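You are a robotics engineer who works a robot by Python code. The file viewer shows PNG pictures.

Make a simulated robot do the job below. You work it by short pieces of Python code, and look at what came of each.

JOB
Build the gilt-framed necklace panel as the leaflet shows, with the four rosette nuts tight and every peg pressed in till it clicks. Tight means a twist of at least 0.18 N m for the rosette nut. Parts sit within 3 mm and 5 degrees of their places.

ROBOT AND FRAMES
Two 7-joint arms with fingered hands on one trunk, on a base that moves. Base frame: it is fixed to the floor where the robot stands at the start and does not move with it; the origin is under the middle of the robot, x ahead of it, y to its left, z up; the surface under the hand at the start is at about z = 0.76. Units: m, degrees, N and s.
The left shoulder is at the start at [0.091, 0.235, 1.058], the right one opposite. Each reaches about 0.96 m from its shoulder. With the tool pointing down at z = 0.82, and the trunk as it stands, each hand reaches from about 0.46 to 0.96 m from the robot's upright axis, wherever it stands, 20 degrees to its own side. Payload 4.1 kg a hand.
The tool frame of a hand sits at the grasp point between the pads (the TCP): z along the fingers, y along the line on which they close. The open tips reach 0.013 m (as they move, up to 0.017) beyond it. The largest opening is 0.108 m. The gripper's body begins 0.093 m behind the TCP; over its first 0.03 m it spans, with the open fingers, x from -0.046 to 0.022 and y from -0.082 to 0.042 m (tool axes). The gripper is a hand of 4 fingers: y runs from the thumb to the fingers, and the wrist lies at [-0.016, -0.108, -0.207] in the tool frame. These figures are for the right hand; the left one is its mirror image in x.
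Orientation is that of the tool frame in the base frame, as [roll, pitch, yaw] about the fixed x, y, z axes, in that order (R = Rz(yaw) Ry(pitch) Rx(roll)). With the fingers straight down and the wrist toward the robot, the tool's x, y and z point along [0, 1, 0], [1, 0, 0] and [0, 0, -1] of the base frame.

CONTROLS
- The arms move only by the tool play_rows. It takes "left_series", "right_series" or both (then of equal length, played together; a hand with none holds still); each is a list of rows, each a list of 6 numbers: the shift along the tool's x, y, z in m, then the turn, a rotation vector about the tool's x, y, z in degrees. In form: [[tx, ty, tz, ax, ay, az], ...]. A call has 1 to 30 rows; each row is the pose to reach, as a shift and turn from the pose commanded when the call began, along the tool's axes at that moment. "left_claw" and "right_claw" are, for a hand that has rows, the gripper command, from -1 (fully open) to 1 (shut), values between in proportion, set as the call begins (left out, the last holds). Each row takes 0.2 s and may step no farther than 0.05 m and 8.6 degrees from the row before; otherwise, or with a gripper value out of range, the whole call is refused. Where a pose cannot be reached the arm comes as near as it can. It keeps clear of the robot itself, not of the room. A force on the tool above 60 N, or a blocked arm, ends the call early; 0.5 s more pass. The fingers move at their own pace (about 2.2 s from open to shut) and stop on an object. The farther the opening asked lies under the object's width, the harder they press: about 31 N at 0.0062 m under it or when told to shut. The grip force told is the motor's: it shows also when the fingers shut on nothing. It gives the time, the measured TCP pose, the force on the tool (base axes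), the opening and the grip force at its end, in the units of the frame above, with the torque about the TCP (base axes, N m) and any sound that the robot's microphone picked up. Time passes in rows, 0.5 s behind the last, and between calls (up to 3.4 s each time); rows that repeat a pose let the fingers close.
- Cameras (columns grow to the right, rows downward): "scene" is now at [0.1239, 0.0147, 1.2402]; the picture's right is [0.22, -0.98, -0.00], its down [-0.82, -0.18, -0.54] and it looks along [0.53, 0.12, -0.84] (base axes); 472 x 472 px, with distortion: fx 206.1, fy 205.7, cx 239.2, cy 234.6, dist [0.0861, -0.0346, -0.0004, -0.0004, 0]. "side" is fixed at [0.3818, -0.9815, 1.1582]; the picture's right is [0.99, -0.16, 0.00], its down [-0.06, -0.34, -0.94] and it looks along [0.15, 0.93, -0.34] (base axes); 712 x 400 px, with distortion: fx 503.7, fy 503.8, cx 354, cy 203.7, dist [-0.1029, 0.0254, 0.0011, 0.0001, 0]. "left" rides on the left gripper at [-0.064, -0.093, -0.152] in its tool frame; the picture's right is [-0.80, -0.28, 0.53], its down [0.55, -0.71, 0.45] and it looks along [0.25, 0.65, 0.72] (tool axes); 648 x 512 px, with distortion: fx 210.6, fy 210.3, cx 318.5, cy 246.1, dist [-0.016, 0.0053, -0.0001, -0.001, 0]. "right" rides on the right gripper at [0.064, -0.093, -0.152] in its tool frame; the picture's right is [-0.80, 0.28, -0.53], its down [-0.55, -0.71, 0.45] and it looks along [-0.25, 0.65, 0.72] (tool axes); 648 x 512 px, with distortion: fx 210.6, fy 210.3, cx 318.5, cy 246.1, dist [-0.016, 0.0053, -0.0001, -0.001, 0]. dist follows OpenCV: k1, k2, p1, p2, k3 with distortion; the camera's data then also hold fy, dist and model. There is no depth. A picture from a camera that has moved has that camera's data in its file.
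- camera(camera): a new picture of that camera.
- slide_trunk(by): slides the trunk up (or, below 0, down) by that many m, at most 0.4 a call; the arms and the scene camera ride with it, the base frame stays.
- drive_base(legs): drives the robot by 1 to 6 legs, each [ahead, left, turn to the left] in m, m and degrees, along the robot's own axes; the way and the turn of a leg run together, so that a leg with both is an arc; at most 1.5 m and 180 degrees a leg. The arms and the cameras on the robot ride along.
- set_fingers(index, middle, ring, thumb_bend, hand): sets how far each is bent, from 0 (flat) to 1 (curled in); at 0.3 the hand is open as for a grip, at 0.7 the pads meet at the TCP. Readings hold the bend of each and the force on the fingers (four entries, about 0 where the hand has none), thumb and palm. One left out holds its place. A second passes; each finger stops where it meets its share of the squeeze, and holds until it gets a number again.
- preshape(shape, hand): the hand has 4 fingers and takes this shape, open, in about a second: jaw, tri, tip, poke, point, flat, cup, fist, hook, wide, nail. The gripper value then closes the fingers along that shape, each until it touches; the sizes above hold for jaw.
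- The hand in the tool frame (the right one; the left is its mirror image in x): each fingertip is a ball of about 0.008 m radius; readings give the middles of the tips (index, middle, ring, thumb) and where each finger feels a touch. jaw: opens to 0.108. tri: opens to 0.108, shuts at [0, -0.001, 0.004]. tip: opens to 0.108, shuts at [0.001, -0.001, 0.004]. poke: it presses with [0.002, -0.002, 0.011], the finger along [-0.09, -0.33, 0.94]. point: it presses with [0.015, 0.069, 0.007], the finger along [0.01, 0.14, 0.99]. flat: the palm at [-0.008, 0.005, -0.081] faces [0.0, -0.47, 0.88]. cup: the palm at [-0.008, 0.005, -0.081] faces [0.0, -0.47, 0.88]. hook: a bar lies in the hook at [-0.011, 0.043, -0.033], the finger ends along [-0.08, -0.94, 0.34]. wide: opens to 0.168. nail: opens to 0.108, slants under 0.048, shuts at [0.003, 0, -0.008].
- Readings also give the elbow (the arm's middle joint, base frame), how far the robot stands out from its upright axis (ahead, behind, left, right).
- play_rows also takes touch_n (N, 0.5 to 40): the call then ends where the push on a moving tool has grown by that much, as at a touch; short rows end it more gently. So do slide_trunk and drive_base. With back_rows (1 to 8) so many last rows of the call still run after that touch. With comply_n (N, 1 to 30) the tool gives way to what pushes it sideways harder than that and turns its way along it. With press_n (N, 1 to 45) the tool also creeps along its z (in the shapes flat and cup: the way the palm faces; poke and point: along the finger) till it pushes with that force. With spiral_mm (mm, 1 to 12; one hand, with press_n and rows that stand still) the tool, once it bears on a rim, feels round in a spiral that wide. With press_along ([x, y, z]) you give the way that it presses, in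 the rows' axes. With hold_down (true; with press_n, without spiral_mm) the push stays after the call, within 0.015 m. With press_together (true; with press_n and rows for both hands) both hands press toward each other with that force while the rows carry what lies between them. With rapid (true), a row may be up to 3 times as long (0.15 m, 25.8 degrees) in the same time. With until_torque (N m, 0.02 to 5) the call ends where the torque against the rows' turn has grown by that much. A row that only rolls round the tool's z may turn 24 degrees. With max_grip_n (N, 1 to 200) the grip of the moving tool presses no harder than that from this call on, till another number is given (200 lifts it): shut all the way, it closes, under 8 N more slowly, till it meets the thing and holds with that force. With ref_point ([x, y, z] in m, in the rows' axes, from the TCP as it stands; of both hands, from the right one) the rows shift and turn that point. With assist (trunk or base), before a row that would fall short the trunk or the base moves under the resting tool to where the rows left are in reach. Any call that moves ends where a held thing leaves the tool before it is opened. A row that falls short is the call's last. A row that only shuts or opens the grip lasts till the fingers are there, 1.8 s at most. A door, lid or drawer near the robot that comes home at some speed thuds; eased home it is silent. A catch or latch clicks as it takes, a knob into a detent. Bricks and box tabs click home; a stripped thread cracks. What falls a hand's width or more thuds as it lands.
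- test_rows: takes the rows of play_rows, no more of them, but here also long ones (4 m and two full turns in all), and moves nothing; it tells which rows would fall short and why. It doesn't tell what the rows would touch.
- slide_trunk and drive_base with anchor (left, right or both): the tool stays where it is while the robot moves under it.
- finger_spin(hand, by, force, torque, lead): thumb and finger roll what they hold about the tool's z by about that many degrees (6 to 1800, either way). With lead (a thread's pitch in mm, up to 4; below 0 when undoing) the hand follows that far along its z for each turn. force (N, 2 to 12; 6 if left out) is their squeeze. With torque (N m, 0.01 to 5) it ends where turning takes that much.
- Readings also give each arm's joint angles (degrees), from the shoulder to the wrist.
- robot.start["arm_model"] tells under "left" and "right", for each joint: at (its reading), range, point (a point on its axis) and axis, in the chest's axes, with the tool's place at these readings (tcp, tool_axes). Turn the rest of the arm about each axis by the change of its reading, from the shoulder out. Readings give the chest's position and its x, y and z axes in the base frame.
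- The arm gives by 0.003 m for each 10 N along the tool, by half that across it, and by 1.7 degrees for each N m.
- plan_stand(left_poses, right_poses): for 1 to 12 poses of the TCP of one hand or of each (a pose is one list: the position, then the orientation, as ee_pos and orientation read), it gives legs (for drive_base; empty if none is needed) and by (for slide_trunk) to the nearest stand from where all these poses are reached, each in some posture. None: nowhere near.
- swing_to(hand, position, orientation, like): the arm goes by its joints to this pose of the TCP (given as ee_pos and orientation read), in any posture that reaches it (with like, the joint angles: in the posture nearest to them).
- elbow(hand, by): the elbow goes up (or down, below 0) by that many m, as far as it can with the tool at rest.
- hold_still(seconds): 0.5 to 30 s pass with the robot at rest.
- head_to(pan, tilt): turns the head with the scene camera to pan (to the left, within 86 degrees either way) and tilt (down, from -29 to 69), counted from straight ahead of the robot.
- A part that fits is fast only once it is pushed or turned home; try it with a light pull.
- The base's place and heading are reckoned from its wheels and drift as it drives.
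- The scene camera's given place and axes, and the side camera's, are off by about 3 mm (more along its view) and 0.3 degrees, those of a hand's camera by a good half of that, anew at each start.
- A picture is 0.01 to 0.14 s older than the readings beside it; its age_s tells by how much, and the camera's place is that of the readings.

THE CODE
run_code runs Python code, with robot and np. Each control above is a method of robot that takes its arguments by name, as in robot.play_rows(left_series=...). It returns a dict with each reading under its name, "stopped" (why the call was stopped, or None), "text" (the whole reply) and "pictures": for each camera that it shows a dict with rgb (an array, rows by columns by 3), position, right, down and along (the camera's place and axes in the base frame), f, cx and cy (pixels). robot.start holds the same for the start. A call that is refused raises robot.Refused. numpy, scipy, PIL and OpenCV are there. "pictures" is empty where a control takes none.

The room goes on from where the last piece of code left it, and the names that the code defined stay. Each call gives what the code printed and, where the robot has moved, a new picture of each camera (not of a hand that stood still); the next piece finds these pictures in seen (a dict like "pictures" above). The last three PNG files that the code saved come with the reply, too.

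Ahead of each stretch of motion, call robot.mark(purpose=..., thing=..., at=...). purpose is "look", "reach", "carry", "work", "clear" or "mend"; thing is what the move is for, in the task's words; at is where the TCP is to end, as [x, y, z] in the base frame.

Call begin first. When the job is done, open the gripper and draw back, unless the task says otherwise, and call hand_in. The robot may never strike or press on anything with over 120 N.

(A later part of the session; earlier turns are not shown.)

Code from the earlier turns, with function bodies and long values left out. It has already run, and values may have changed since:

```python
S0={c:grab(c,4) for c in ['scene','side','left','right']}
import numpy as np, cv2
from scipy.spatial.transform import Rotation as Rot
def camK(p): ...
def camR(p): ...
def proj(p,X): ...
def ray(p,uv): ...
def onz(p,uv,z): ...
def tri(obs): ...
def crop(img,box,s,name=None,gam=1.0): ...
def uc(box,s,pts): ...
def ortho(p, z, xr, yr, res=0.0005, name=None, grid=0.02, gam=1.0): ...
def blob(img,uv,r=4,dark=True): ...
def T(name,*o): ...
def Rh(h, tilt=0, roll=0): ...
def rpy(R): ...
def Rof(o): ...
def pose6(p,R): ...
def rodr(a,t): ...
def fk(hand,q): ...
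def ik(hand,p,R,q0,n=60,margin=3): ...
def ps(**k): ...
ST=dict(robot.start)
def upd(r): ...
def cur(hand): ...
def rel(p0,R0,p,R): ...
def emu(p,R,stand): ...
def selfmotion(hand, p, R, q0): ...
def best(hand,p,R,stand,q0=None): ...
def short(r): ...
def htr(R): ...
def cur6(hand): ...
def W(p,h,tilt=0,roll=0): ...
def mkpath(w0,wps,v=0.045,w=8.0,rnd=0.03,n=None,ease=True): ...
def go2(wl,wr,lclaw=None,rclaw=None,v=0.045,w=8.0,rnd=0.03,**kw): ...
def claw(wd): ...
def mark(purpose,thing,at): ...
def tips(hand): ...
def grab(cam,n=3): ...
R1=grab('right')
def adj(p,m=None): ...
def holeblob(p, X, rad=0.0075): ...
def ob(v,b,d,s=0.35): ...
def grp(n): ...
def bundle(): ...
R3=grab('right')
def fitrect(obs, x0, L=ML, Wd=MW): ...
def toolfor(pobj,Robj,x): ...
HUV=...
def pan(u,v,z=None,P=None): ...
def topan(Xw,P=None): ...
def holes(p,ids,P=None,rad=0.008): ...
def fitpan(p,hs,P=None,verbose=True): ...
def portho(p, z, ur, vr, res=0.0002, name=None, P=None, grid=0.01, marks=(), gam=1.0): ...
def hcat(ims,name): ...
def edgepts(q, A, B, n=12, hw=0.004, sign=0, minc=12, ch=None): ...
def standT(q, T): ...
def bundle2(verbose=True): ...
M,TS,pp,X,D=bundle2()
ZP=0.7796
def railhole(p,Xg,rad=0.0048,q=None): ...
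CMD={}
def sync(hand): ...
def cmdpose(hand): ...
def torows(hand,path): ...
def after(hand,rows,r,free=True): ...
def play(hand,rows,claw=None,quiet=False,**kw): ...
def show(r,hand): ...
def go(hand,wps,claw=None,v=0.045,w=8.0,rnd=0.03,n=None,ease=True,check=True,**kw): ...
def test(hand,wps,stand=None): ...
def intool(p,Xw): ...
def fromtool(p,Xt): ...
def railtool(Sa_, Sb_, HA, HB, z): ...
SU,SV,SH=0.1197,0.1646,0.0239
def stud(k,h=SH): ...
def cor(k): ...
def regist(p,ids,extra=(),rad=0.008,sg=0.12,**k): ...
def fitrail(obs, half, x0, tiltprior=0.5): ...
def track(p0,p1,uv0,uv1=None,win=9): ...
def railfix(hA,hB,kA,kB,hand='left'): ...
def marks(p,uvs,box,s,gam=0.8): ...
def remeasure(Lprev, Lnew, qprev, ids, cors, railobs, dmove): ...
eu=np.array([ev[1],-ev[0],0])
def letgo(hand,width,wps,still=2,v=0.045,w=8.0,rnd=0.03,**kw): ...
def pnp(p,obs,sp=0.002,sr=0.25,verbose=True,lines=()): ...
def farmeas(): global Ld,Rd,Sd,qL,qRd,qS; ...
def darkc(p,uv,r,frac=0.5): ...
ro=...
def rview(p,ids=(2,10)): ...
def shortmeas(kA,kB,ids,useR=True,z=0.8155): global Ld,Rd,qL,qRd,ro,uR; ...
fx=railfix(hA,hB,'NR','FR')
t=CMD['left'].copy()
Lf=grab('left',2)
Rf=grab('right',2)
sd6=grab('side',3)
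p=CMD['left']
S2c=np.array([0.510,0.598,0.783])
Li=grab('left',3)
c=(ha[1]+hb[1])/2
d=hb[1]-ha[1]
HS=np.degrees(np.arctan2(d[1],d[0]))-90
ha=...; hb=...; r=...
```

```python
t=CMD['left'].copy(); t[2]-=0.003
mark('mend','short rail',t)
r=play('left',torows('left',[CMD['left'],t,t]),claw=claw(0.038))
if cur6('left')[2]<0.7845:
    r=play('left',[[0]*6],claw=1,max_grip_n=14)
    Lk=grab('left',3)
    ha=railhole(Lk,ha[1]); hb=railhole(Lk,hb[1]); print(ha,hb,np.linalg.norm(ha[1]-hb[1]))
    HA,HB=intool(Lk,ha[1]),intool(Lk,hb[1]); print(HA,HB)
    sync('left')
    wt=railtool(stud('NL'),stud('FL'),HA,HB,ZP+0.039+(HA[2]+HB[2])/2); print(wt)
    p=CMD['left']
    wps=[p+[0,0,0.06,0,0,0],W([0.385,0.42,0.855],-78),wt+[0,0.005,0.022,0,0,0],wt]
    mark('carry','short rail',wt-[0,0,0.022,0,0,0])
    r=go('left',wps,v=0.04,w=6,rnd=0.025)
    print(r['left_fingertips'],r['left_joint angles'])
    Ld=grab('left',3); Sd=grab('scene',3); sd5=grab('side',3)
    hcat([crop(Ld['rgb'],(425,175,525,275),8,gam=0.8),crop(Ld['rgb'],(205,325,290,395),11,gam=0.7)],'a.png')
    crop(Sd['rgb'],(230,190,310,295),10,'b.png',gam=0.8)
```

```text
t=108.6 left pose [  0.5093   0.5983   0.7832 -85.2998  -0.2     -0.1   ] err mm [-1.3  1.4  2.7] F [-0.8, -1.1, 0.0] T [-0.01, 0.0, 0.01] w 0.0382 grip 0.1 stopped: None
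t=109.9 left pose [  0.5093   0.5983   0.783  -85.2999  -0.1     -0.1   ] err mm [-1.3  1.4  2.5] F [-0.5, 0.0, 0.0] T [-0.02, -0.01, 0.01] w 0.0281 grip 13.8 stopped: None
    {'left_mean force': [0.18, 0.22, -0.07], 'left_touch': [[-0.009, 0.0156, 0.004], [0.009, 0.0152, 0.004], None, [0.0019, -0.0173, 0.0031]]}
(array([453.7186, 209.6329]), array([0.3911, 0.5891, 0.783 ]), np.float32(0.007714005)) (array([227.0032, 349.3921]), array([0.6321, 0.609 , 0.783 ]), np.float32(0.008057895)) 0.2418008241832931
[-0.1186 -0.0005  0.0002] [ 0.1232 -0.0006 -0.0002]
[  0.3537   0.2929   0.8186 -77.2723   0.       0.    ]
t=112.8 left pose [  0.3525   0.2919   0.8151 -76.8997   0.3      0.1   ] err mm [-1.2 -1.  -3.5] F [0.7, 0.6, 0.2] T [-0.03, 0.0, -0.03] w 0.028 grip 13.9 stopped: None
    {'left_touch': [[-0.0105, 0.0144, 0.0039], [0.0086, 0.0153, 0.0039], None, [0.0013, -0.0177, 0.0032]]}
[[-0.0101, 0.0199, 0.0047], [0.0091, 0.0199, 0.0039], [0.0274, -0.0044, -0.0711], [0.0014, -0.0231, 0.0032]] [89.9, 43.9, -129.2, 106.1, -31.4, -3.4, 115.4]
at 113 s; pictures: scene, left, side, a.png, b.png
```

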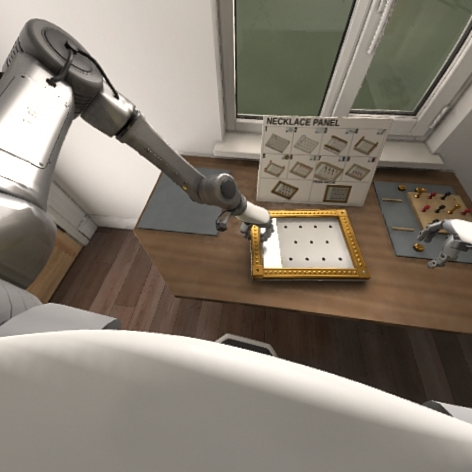

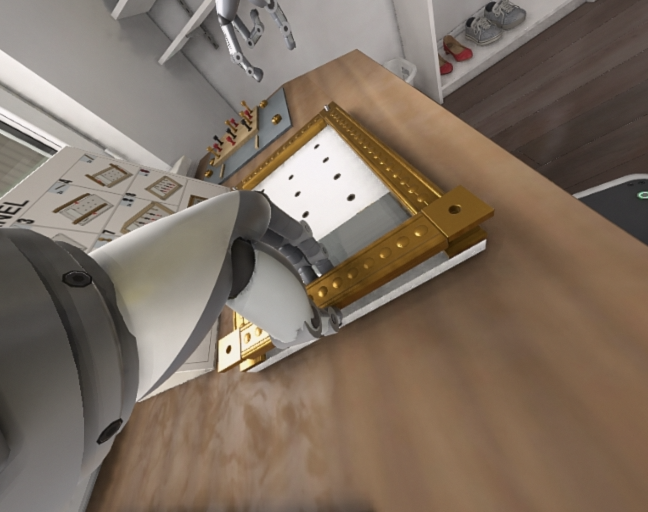

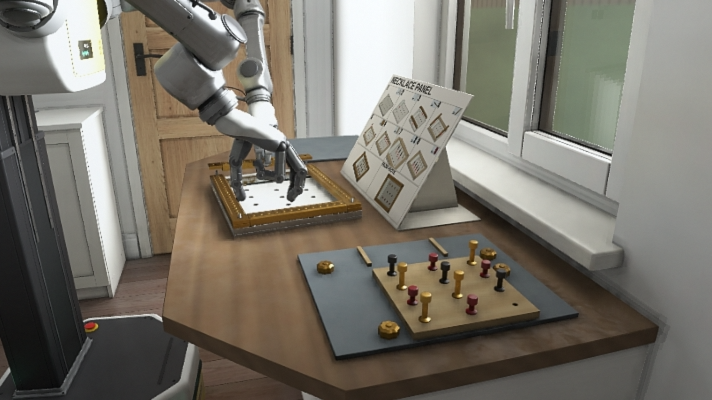

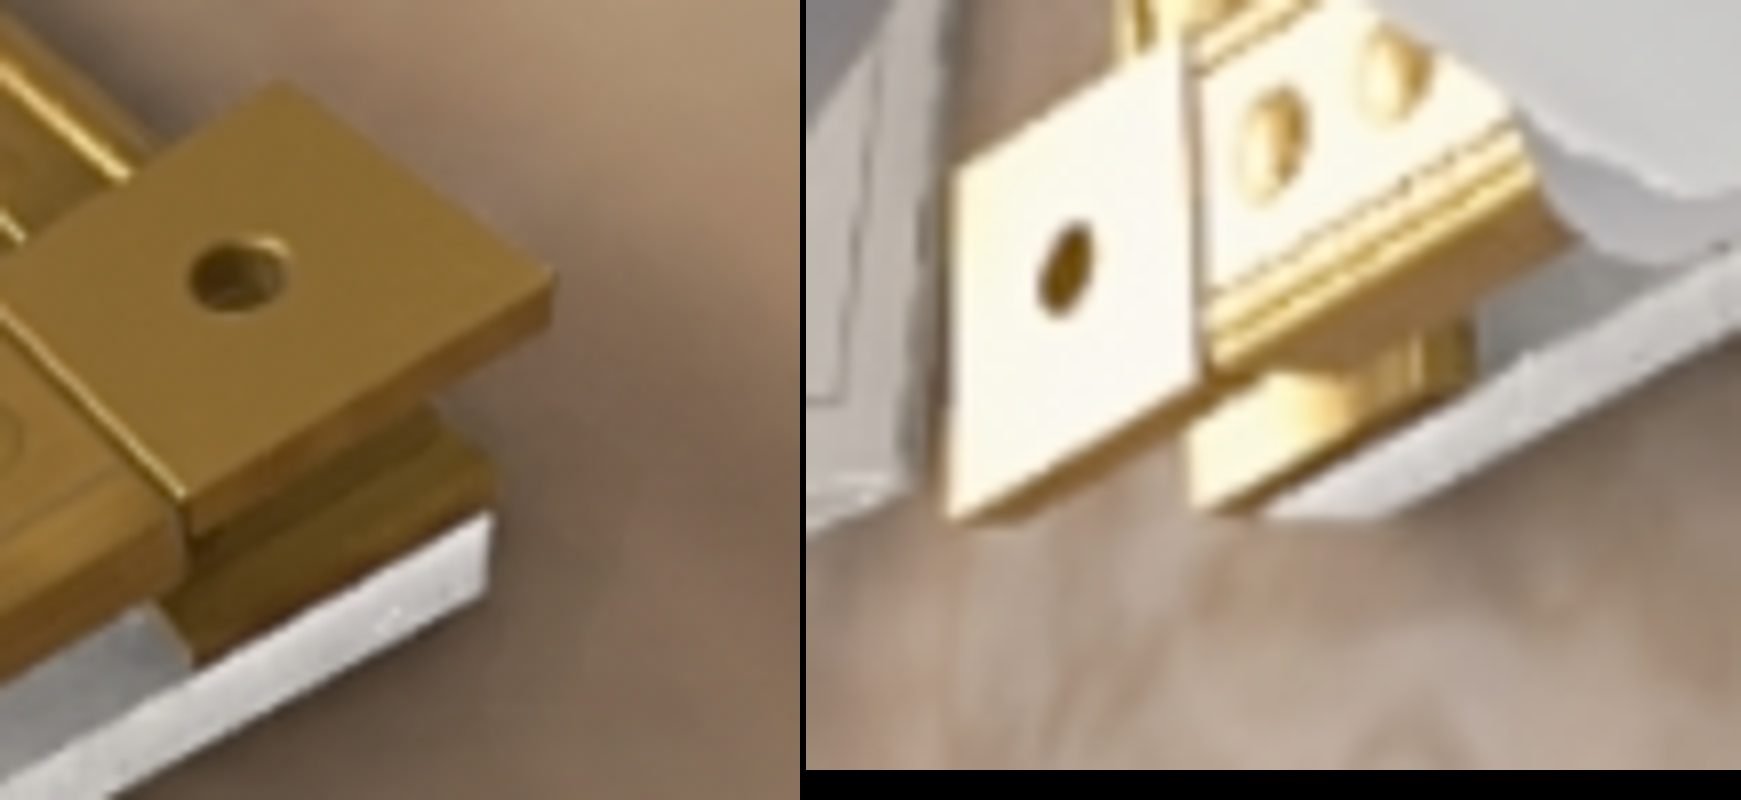

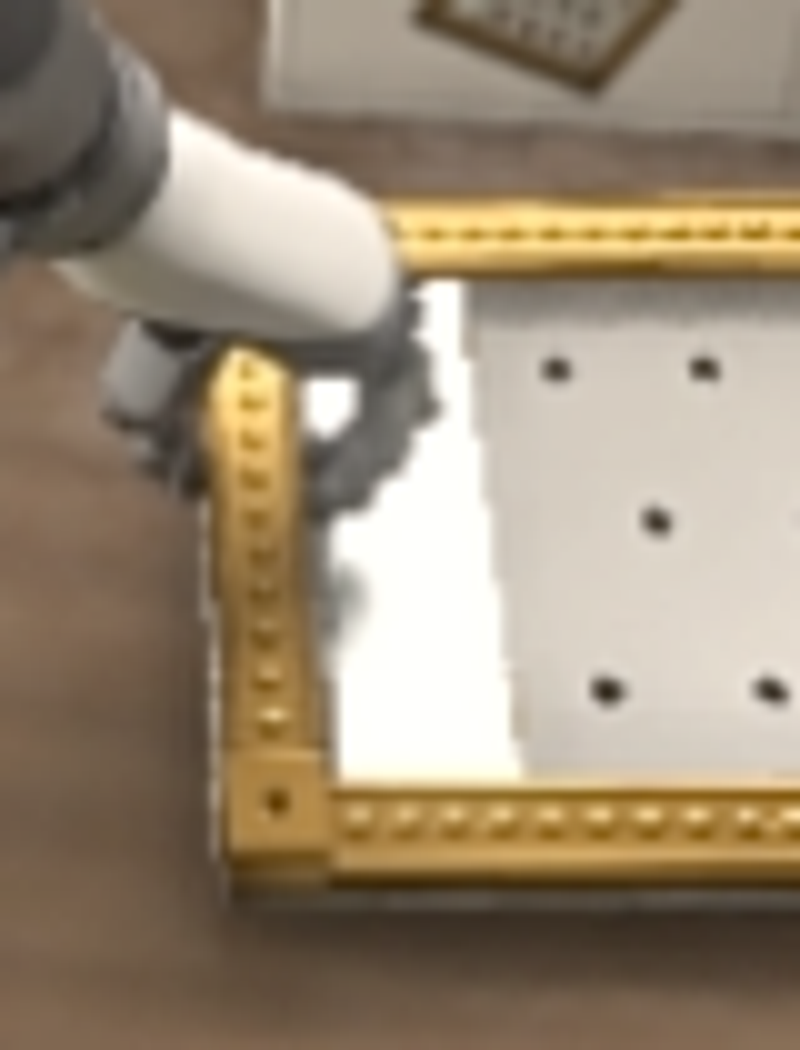

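```python
bA=((425,175),8); bB=((205,325),11)
def leftreg(p,cNL,cFL):
    q=regist(p,[4,5,6,7,8,9,10],[(pan(-0.135,0.180),cNL,0.5),(pan(0.135,0.180),cFL,0.7)],rad=0.009)
    px=np.r_[edgepts(q,pan(-0.10,0.180),pan(-0.045,0.180),6,0.002,1,minc=5),edgepts(q,pan(0.075,0.180),pan(0.10,0.180),3,0.002,1,minc=5)]
    print(np.round(topan(onz(q,px,ZP))*1e3,1).T)
    q2=pnp(p,[(pan(*HUV[i]),uv,0.12) for i,uv in q['hh'].items()]+[(pan(-0.135,0.180),cNL,0.5),(pan(0.135,0.180),cFL,0.7)],lines=[(pan(-0.1,0.180),pan(0.1,0.180),px,0.3)])
    return q2
qL=leftreg(Ld,uc(*bA,(494,511)),uc(*bB,(1262-806,515)))
qS=regist(Sd,range(11),rad=0.011)
uS=blob(Sd['rgb'],uc((230,190),10,(276,801)),2)
ro=[((-SU,0,0),darkc(Ld,uc(*bA,(238,277)),9),0.2),((SU,0,0),darkc(Ld,uc(*bB,(1066-806,269)),6),0.2),((-SU-0.016,-0.016,0),uc(*bA,(282,76)),0.4),((-SU-0.016,0.016,0),uc(*bA,(557,274)),0.4),((SU+0.016,-0.016,0),uc(*bB,(953-806,174)),0.5),((SU+0.016,0.016,0),uc(*bB,(947-806,522)),0.5)]
print(ro[0][1],uc(*bA,(238,277)))
o=[(qL,*a) for a in ro]+[(qS,(-SU,0,0),uS,0.2)]
hA,hB=fitrail(o,SU,np.array([0,SV,0.8155,0,0,0]))
fx=railfix(hA,hB,'NL','FL')
```

```text
left pnp shift mm [-0.62  0.21 -0.81] rot [0.07 0.11 0.06] res px [ 1.19 -2.55  0.03  0.02  0.09  0.02 -0.01  0.03 -0.13  0.02 -0.07 -0.   -0.05 -0.01  0.11  0.28 -1.27  0.74] lines/sig []
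  holes [4, 5, 6, 7, 8, 9, 10]
[[-95.4 -86.2 -77.1 -67.9 -58.7 -49.6  79.2  87.5  95.8]
 [179.5 179.5 179.4 179.5 179.4 179.4 179.2 179.3 179. ]]
left pnp shift mm [-0.52  0.95 -0.51] rot [0.03 0.2  0.06] res px [ 1.18 -2.69  0.05 -0.06  0.12 -0.02 -0.09 -0.04 -0.16  0.01 -0.06  0.03 -0.02  0.06 -0.58  0.05 -1.35  0.14] lines/sig [0.1 0.1 0.4 0.  0.3 0.3 0.5 0.2 1. ]
scene pnp shift mm [ 1.14 -0.28 -1.52] rot [-0.   -0.01  0.05] res px [ 0.1   0.02  0.01  0.01 -0.01  0.01 -0.04 -0.03  0.16  0.04 -0.09 -0.03 -0.02  0.02 -0.01  0.01 -0.05 -0.02  0.   -0.04  0.01  0.01] lines/sig []
  holes [0, 1, 2, 3, 4, 5, 6, 7, 8, 9, 10]
[453.74   209.3293] [454.25  209.125]
rail [-0.0024  0.1653  0.8167  0.2267  0.4496  0.3444] res px [ 0.13 -0.14 -0.03 -0.03 -0.48  0.07 -0.28  0.45  0.3  -0.14 -0.07  0.3  -0.34  0.11]
  hole uv [-122.08  164.84] h 38.1
  hole uv [117.31 165.79] h 36.2
errors mm A [-2.38  0.24] B [-2.39  1.19] turn -0.23
at 113 s; pictures: none, as the robot has not moved
```

```python
def leftreg(p,cNL,cFL):
    ex=[(pan(-0.135,0.1797),cNL,0.5),(pan(0.135,0.1797),cFL,0.9)]
    q=regist(p,[5,6,7,8,9,10],ex,rad=0.009)
    px=np.r_[edgepts(q,pan(-0.10,0.180),pan(-0.045,0.180),6,0.002,1,minc=5),edgepts(q,pan(0.075,0.180),pan(0.10,0.180),3,0.002,1,minc=5)]
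    return pnp(p,[(pan(*HUV[i]),uv,0.12) for i,uv in q['hh'].items()]+ex,lines=[(pan(-0.1,0.1797),pan(0.1,0.1797),px,0.3)])
cNL,cFL=uc(*bA,(494,511)),uc(*bB,(1262-806,515))
qL=leftreg(Ld,cNL,cFL)
o=[(qL,*a) for a in ro]+[(qS,(-SU,0,0),uS,0.2)]
hA,hB=fitrail(o,SU,np.array([0,SV,0.8155,0,0,0]))
fx=railfix(hA,hB,'NL','FL'); fx[2]=-0.0015; fx[5]=0.3
r=play('left',torows('left',[CMD['left']+fx*k for k in(0.5,0.9,1.0)]),touch_n=4)
def leftmeas():
    global Ld,Sd,qL,qS,ro,cNL,cFL,uS
    Lp,qp=Ld,qL; Ld=grab('left',3); Sd=grab('scene',3)
    q=regist(Ld,[5,6,7,8,9,10],rad=0.009)
    cNL,cFL=track(Lp,Ld,[cNL,cFL],[cNL+proj(q,cor('NL'))-proj(qp,cor('NL')),cFL+proj(q,cor('FL'))-proj(qp,cor('FL'))],7)
    qL=leftreg(Ld,cNL,cFL); qS=regist(Sd,range(11),rad=0.011); uS=blob(Sd['rgb'],uS,2)
    d0=darkc(Ld,ro[0][1],9)-ro[0][1]; d1=darkc(Ld,ro[1][1],6)-ro[1][1]; print('in-hand shift px',d0,d1)
    ro=[(l,uv+(d0 if l[0]<0 else d1),s_) for l,uv,s_ in ro]
    hA,hB=fitrail([(qL,*a) for a in ro]+[(qS,(-SU,0,0),uS,0.2)],SU,np.array([0,SV,0.815,0,0,0]))
    hcat([marks(Ld,[a[1] for a in ro]+[cNL],(425,175,525,275),6),marks(Ld,[a[1] for a in ro]+[cFL],(205,325,290,395),8)],'a.png')
    return railfix(hA,hB,'NL','FL')
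fx=leftmeas()
```

```text
left pnp shift mm [-0.31  0.26 -0.68] rot [0.08 0.15 0.03] res px [ 0.05  0.    0.09  0.    0.06  0.01 -0.09  0.01 -0.04 -0.01 -0.04 -0.01 -0.08 -0.03 -1.23  0.44] lines/sig []
  holes [5, 6, 7, 8, 9, 10]
left pnp shift mm [-0.23  0.64 -0.55] rot [0.05 0.22 0.05] res px [ 0.06 -0.05  0.11 -0.03  0.02 -0.02 -0.1   0.01 -0.03  0.01 -0.01  0.02 -0.46 -0.09 -1.37  0.13] lines/sig [-0.1 -0.1  0.2 -0.1  0.2  0.2  0.4  0.1  0.8]
rail [-0.0023  0.165   0.8166  0.2199  0.455   0.3474] res px [ 0.14 -0.14 -0.03 -0.03 -0.48  0.07 -0.28  0.45  0.29 -0.13 -0.07  0.31 -0.25  0.09]
  hole uv [-121.97  164.54] h 38.0
  hole uv [117.43 165.45] h 36.1
errors mm A [-2.27 -0.06] B [-2.27  0.85] turn -0.22
t=113.9 left pose [  0.3573   0.2935   0.8158 -77.3987   0.3      0.5   ] err mm [ 1.3  0.5 -1.3] F [0.8, -0.2, -0.8] T [0.0, -0.01, 0.01] w 0.0274 grip 14.3 stopped: None
    {'left_touch': [[-0.01, 0.0142, 0.0041], [0.0088, 0.0146, 0.0038], None, [0.0013, -0.0171, 0.0032]]}
left pnp shift mm [-0.25 -0.49  0.13] rot [-0.06  0.18  0.03] res px [ 0.05  0.02 -0.02  0.03  0.03 -0.07 -0.06  0.07 -0.09  0.04  0.1  -0.12] lines/sig []
  holes [5, 6, 7, 8, 9, 10]
left pnp shift mm [-0.25 -0.81 -0.08] rot [-0.05  0.12  0.02] res px [ 0.05  0.05 -0.03  0.06  0.09 -0.07 -0.04  0.06 -0.09  0.01  0.08 -0.15 -0.39 -0.06 -0.92  0.27] lines/sig []
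  holes [5, 6, 7, 8, 9, 10]
left pnp shift mm [-0.2  -0.55 -0.09] rot [-0.09  0.18  0.04] res px [ 0.04  0.01 -0.02  0.03  0.05 -0.07 -0.04  0.07 -0.07  0.03  0.13 -0.13 -0.64 -0.03 -1.16  0.07] lines/sig [-0.  -0.1 -0.1 -0.1  0.2 -0.2  0.3  0.3  0.5]
scene pnp shift mm [ 1.16 -0.33 -1.51] rot [ 0.   -0.01  0.06] res px [ 0.1   0.03 -0.01  0.   -0.05 -0.02  0.03 -0.01  0.07  0.04 -0.12 -0.06 -0.02  0.06  0.05 -0.03 -0.02  0.03 -0.02 -0.01  0.01 -0.03] lines/sig []
  holes [0, 1, 2, 3, 4, 5, 6, 7, 8, 9, 10]
in-hand shift px [ 0.0235 -0.0684] [ 0.4339 -0.2023]
rail [ 0.0015  0.165   0.8159 -0.317   0.345   0.6586] res px [ 0.09 -0.11 -0.05 -0.01 -0.42 -0.02 -0.17  0.46  0.4  -0.12 -0.03  0.2  -0.25  0.16]
  hole uv [-118.21  165.68] h 37.1
  hole uv [121.19 164.36] h 35.6
errors mm A [1.49 1.08] B [ 1.49 -0.24] turn 0.32
at 114 s; pictures: scene, left, side, a.png
```

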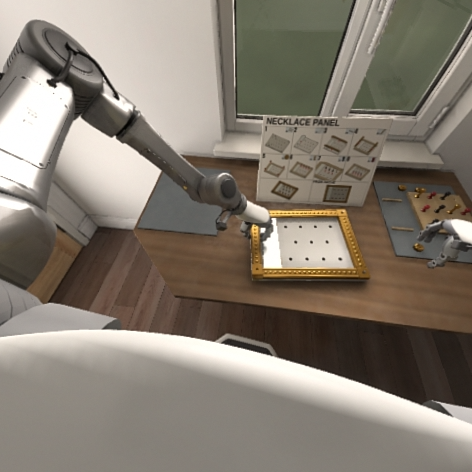

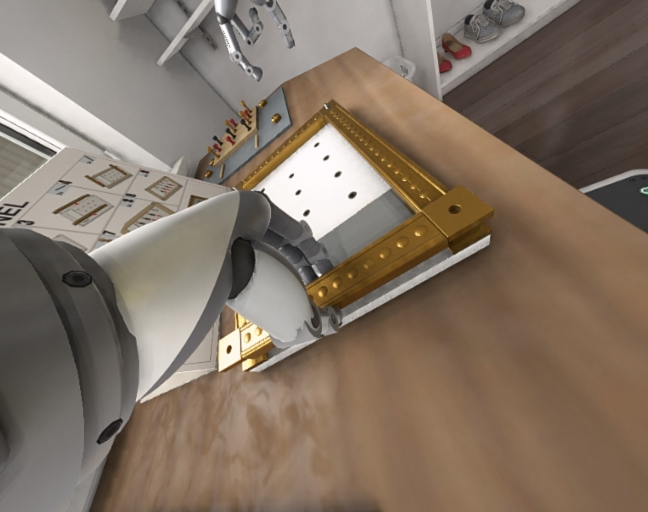

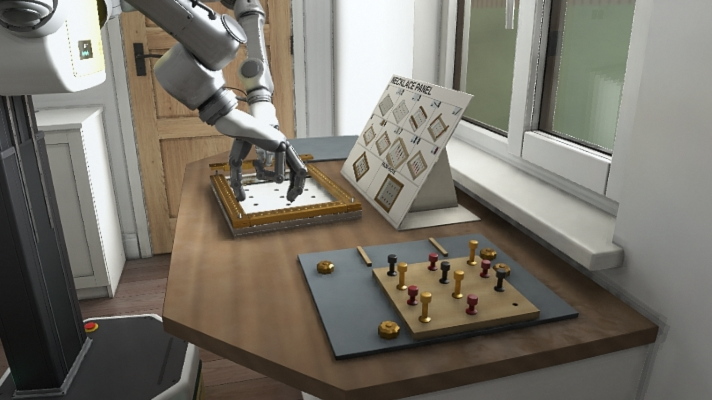

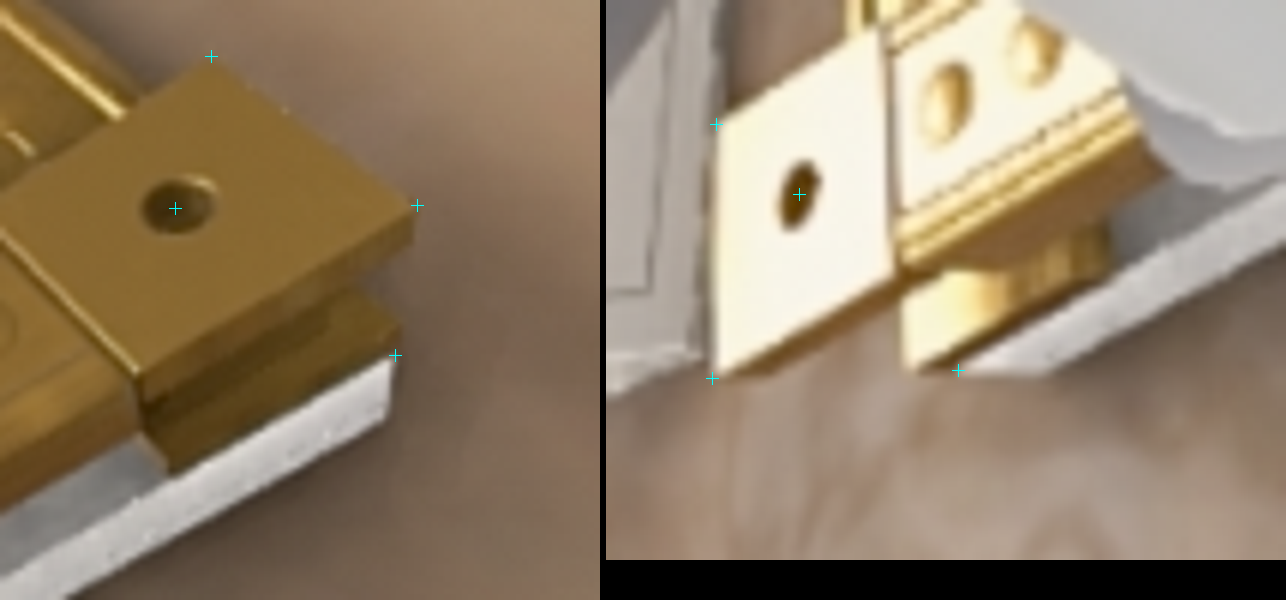

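```python
t=CMD['left']+fx*[0.9,0.9,0,0.8,0,0]
r=play('left',torows('left',[t-[0,0,z,0,0,0] for z in(0.001,0.003,0.006,0.010,0.014)]),touch_n=4)
Lf=grab('left',2)
hcat([marks(Lf,[a[1] for a in ro],(425,175,525,275),6),marks(Lf,[a[1] for a in ro],(205,325,290,395),8)],'a.png')
```

```text
t=115.4 left pose [  0.3554   0.2911   0.8008 -77.2984   0.3      0.6   ] err mm [ 0.6 -1.3 -2.3] F [3.4, 0.7, -0.7] T [-0.01, -0.04, -0.02] w 0.0266 grip 14.2 stopped: None
    {'left_touch': [[-0.0089, 0.0153, 0.0035], [0.0091, 0.0148, 0.0045], None, [0.0012, -0.0172, 0.0034]]}
at 115 s; pictures: scene, left, side, a.png
```

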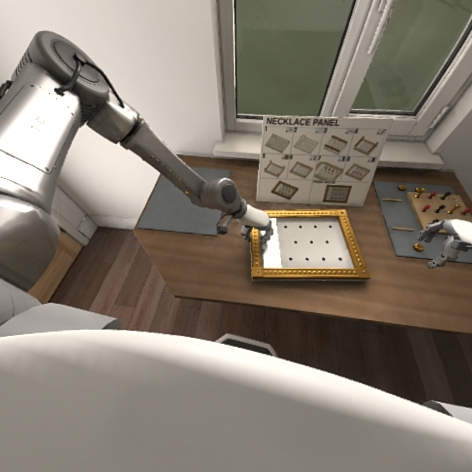

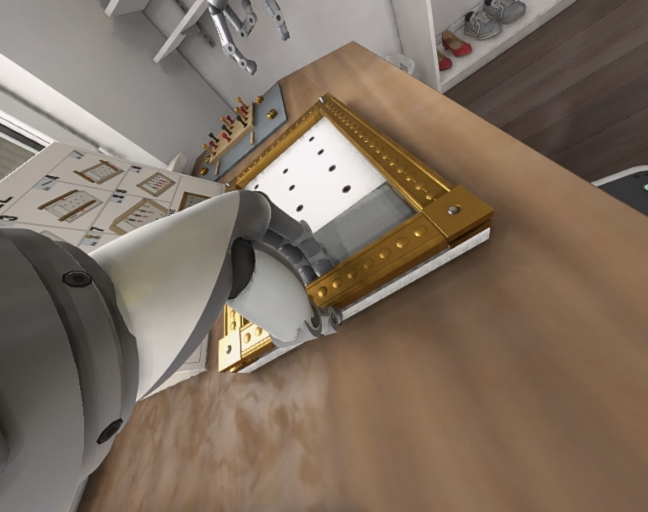

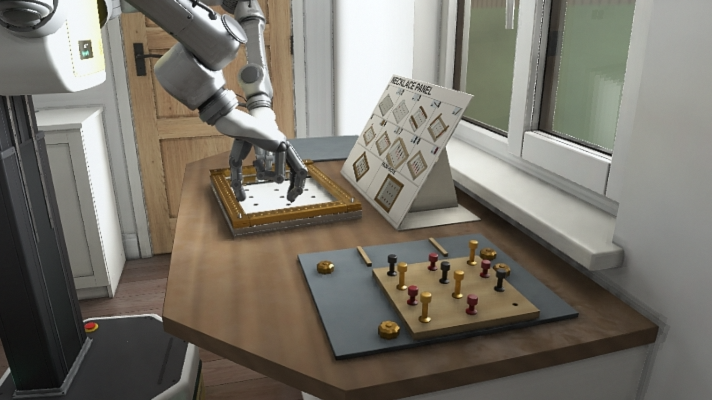

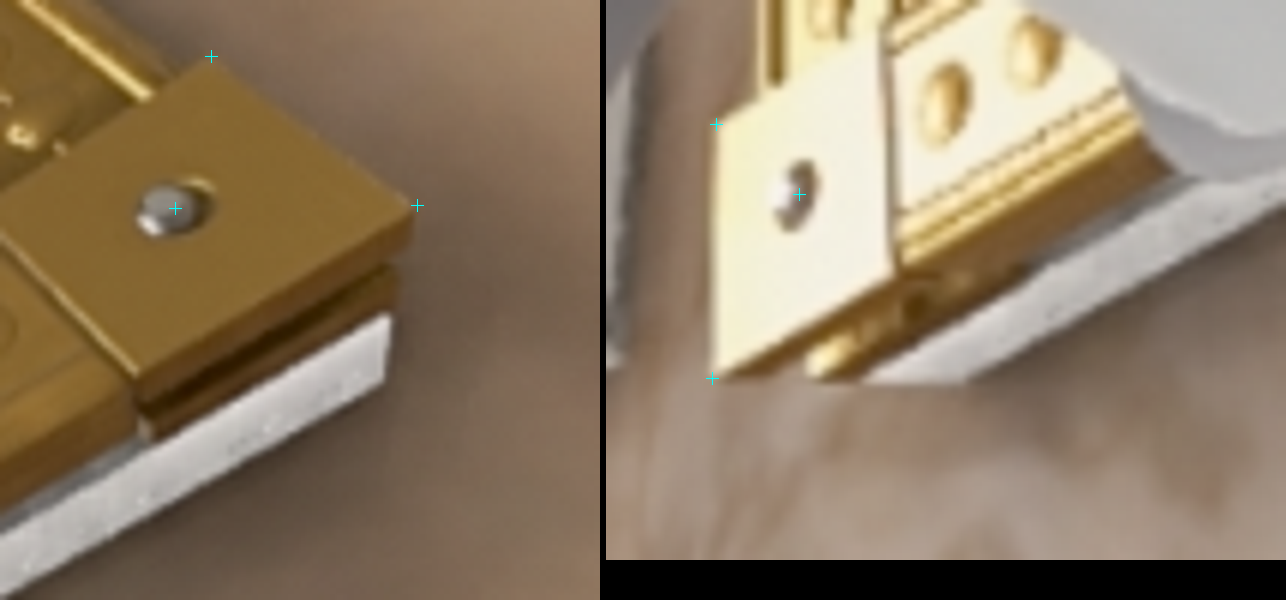

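```python
t=CMD['left'].copy(); t[:3]+=0.0006*eu
r=play('left',torows('left',[t-[0,0,z,0,0,0] for z in(0.002,0.004,0.006,0.008,0.010)]),touch_n=4)
Lf=grab('left',2)
hcat([marks(Lf,[a[1] for a in ro],(425,175,525,275),6),marks(Lf,[a[1] for a in ro],(205,325,290,395),8)],'a.png')
```

```text
t=116.8 left pose [  0.3552   0.2922   0.7971 -77.3991   0.2      0.5   ] err mm [0. 0. 0.] F [1.0, 1.2, 0.9] T [-0.04, 0.03, 0.01] w 0.0264 grip 13.9 stopped: stopped in row 5 (left hand): the force on the tool changed by as much as was asked; the commanded pose now lies on the row's line, as far along as the tool got
    {'left_touch': [[-0.0072, 0.0151, 0.0063], [0.0091, 0.0135, 0.0043], None, [0.0006, -0.0177, 0.0028]]}
at 117 s; pictures: scene, left, side, a.png
```

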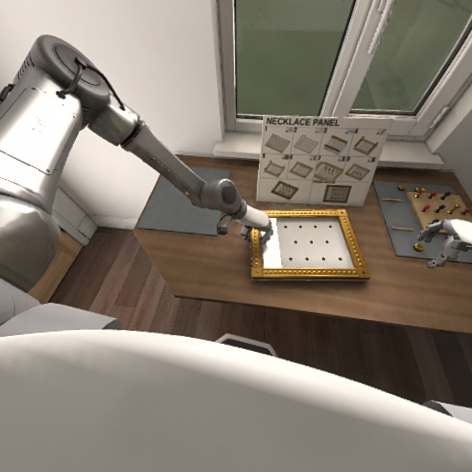

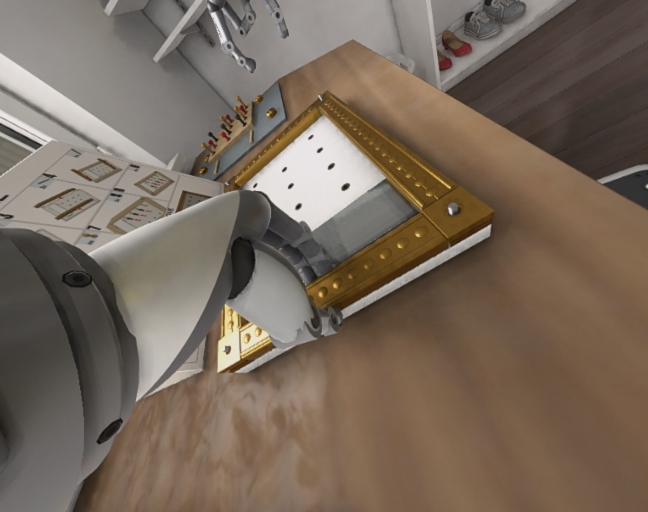

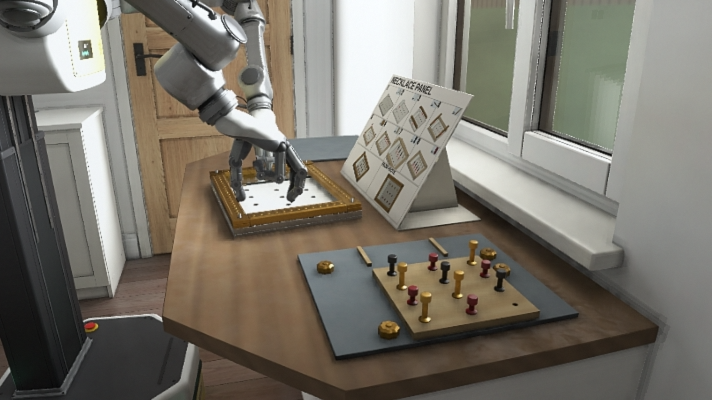

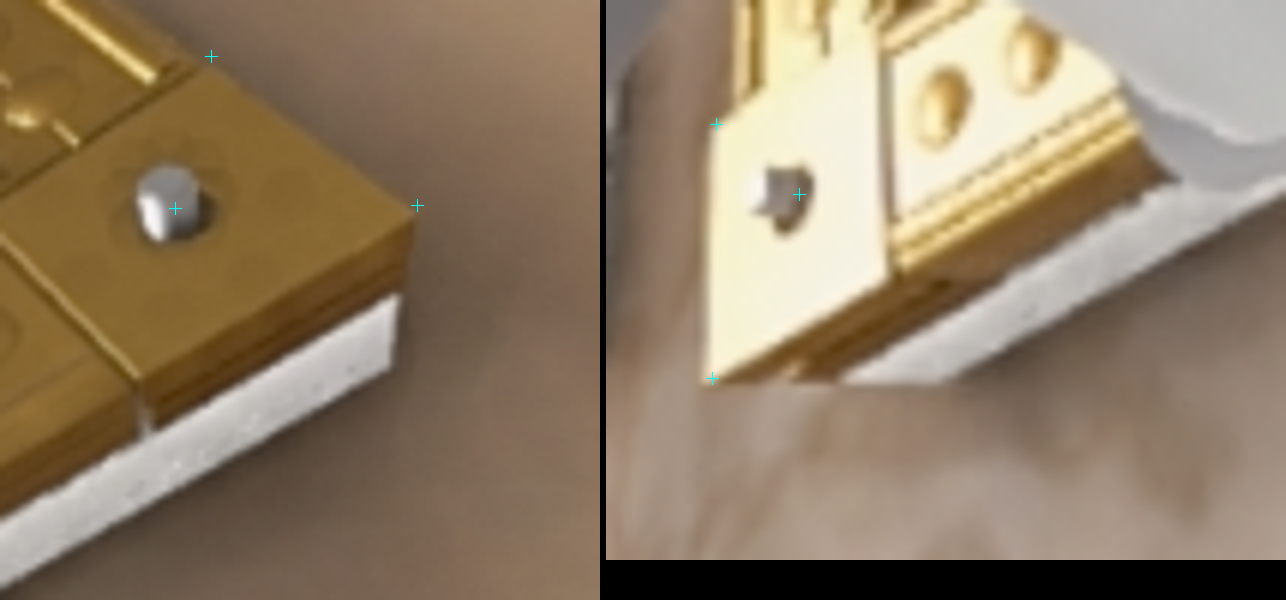

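```python
p=CMD['left']
mark('clear','short rail',p+[0,0,0.045,0,0,0])
r=letgo('left',0.05,[p+[0,0,0.045,0,0,0]],v=0.03)
Lf=grab('left',3)
crop(Lf['rgb'],(210,90,510,400),4,'a.png',gam=0.8)
q=adj(dict(R3,cam='right'))
n2=np.array([0.744,-0.2406,0.766])
ims=[]
for vw in (R3,R1):
    q=adj(vw); c=proj(q,n2+[0,0,0.008]); box=(int(c[0])-26,int(c[1])-24,int(c[0])+26,int(c[1])+24); ims.append(crop(vw['rgb'],box,12,gam=0.7))
ims.append(crop(S0['side']['rgb'],(372,314,406,346),17,gam=0.7))
hcat(ims,'b.png')
```

```text
t=119.3 left pose [  0.3568   0.2912   0.8406 -77.3987   0.3      0.5   ] err mm [ 1.6 -1.  -1.5] F [-0.5, -0.8, -0.1] T [0.0, 0.02, 0.0] w 0.0511 grip 0.0 stopped: None
at 119 s; pictures: scene, left, side, a.png, b.png
```

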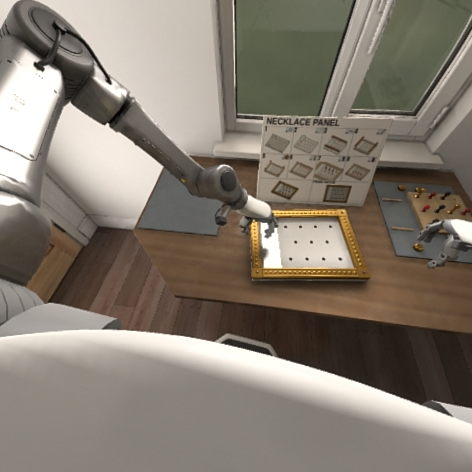

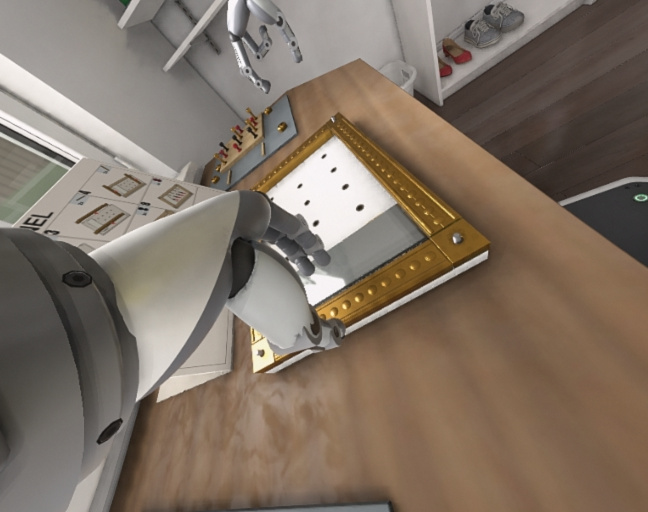

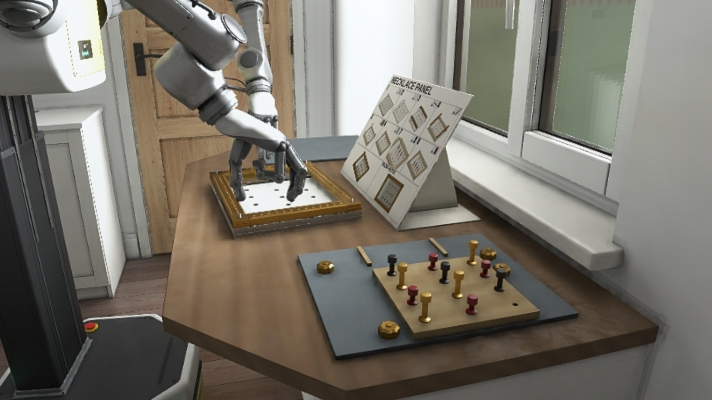

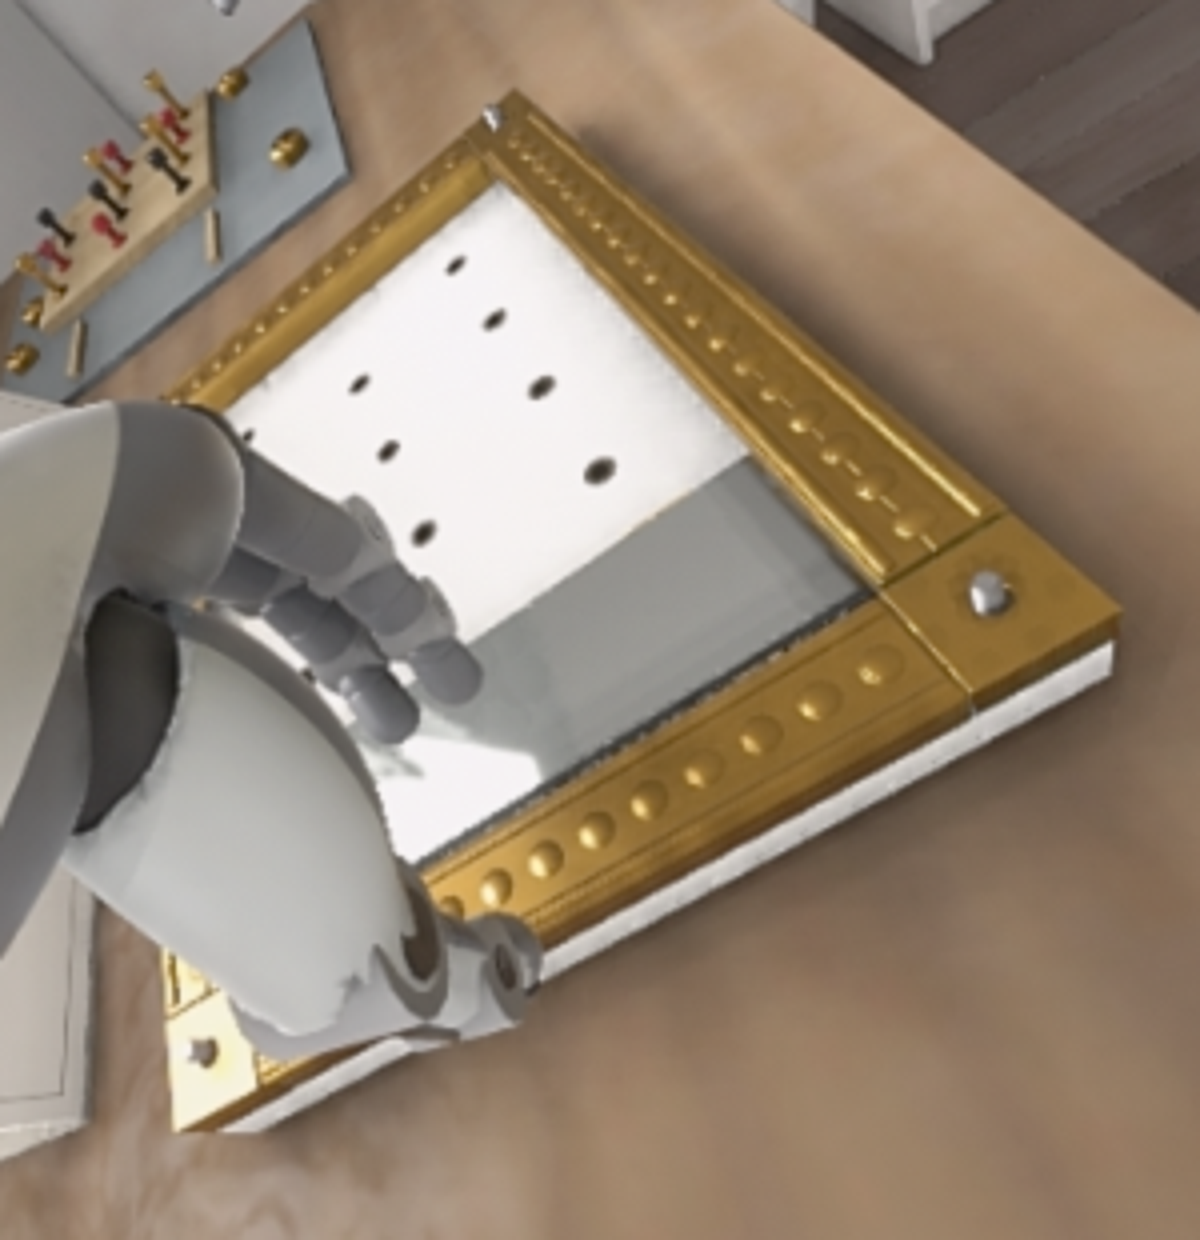

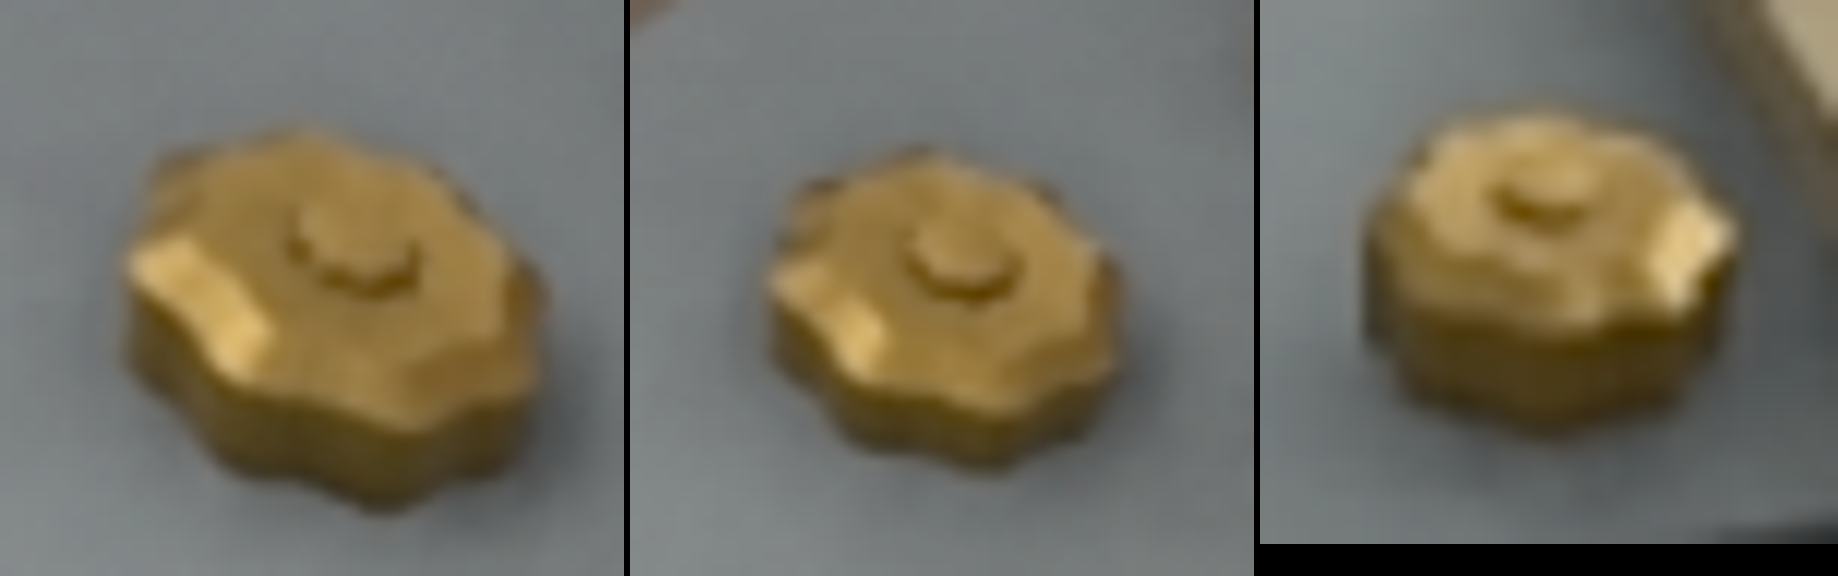

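```python
# sill's front edge, from the start pictures
crop(S0['side']['rgb'],(440,160,660,300),6,'a.png',gam=0.8)
crop(R1['rgb'],(0,0,260,170),5,'b.png',gam=0.8)
bx,by,bt=ST['robot x, y, heading']
def emu(p,R,stand):
    Rz=Rot.from_euler('z',bt-stand[2],degrees=True).as_matrix()
    return Rz@(np.asarray(p)-[stand[0],stand[1],stand[3]])+[bx,by,0],Rz@R
off=np.array([0.003,-0.005,0])
NUT={k:X[k]+off for k in('n0','n1','n2','n3')}
u6=np.array([0,0,0.06])
def pick(p,h): return [(p+u6,Rh(h)),(p,Rh(h)),(p+u6,Rh(h))]
for stand in [(-0.04,0.02,0,0),(-0.06,0.04,0,0),(-0.02,0.05,0,0),(-0.05,0.0,5,0),(-0.03,0.08,-5,0)]:
    w=pick(NUT['n0'],-10)+pick(stud('NL'),45)+pick(NUT['n1'],-70)+pick(stud('FL'),35)+pick(NUT['n2'],-40)+pick(stud('NR'),10)+pick(NUT['n3'],-84)+pick(stud('FR'),0)
    w2=pick(X['g0']+off,0)+pick(pan(*HUV[0],0.815),13)+pick(X['g3']+off,-10)+pick(pan(*HUV[3],0.815),13)+pick(X['k0']+off,-5)+pick(pan(*HUV[4],0.81),13)+pick(X['r2']+off,-10)+pick(pan(*HUV[7],0.8),30)+pick(X['r0']+off,0)+pick(pan(*HUV[10],0.8),13)
    print(stand,short(test('right',w,stand)),short(test('right',w2,stand)))
```

```text
Traceback (most recent call last):
  File "code77", line 16, in <module>
    print(stand,short(test('right',w,stand)),short(test('right',w2,stand)))
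                      ~~~~^^^^^^^^^^^^^^^^^
Refused: row 17 goes too far
at 119 s; pictures: scene, side, a.png, b.png
```

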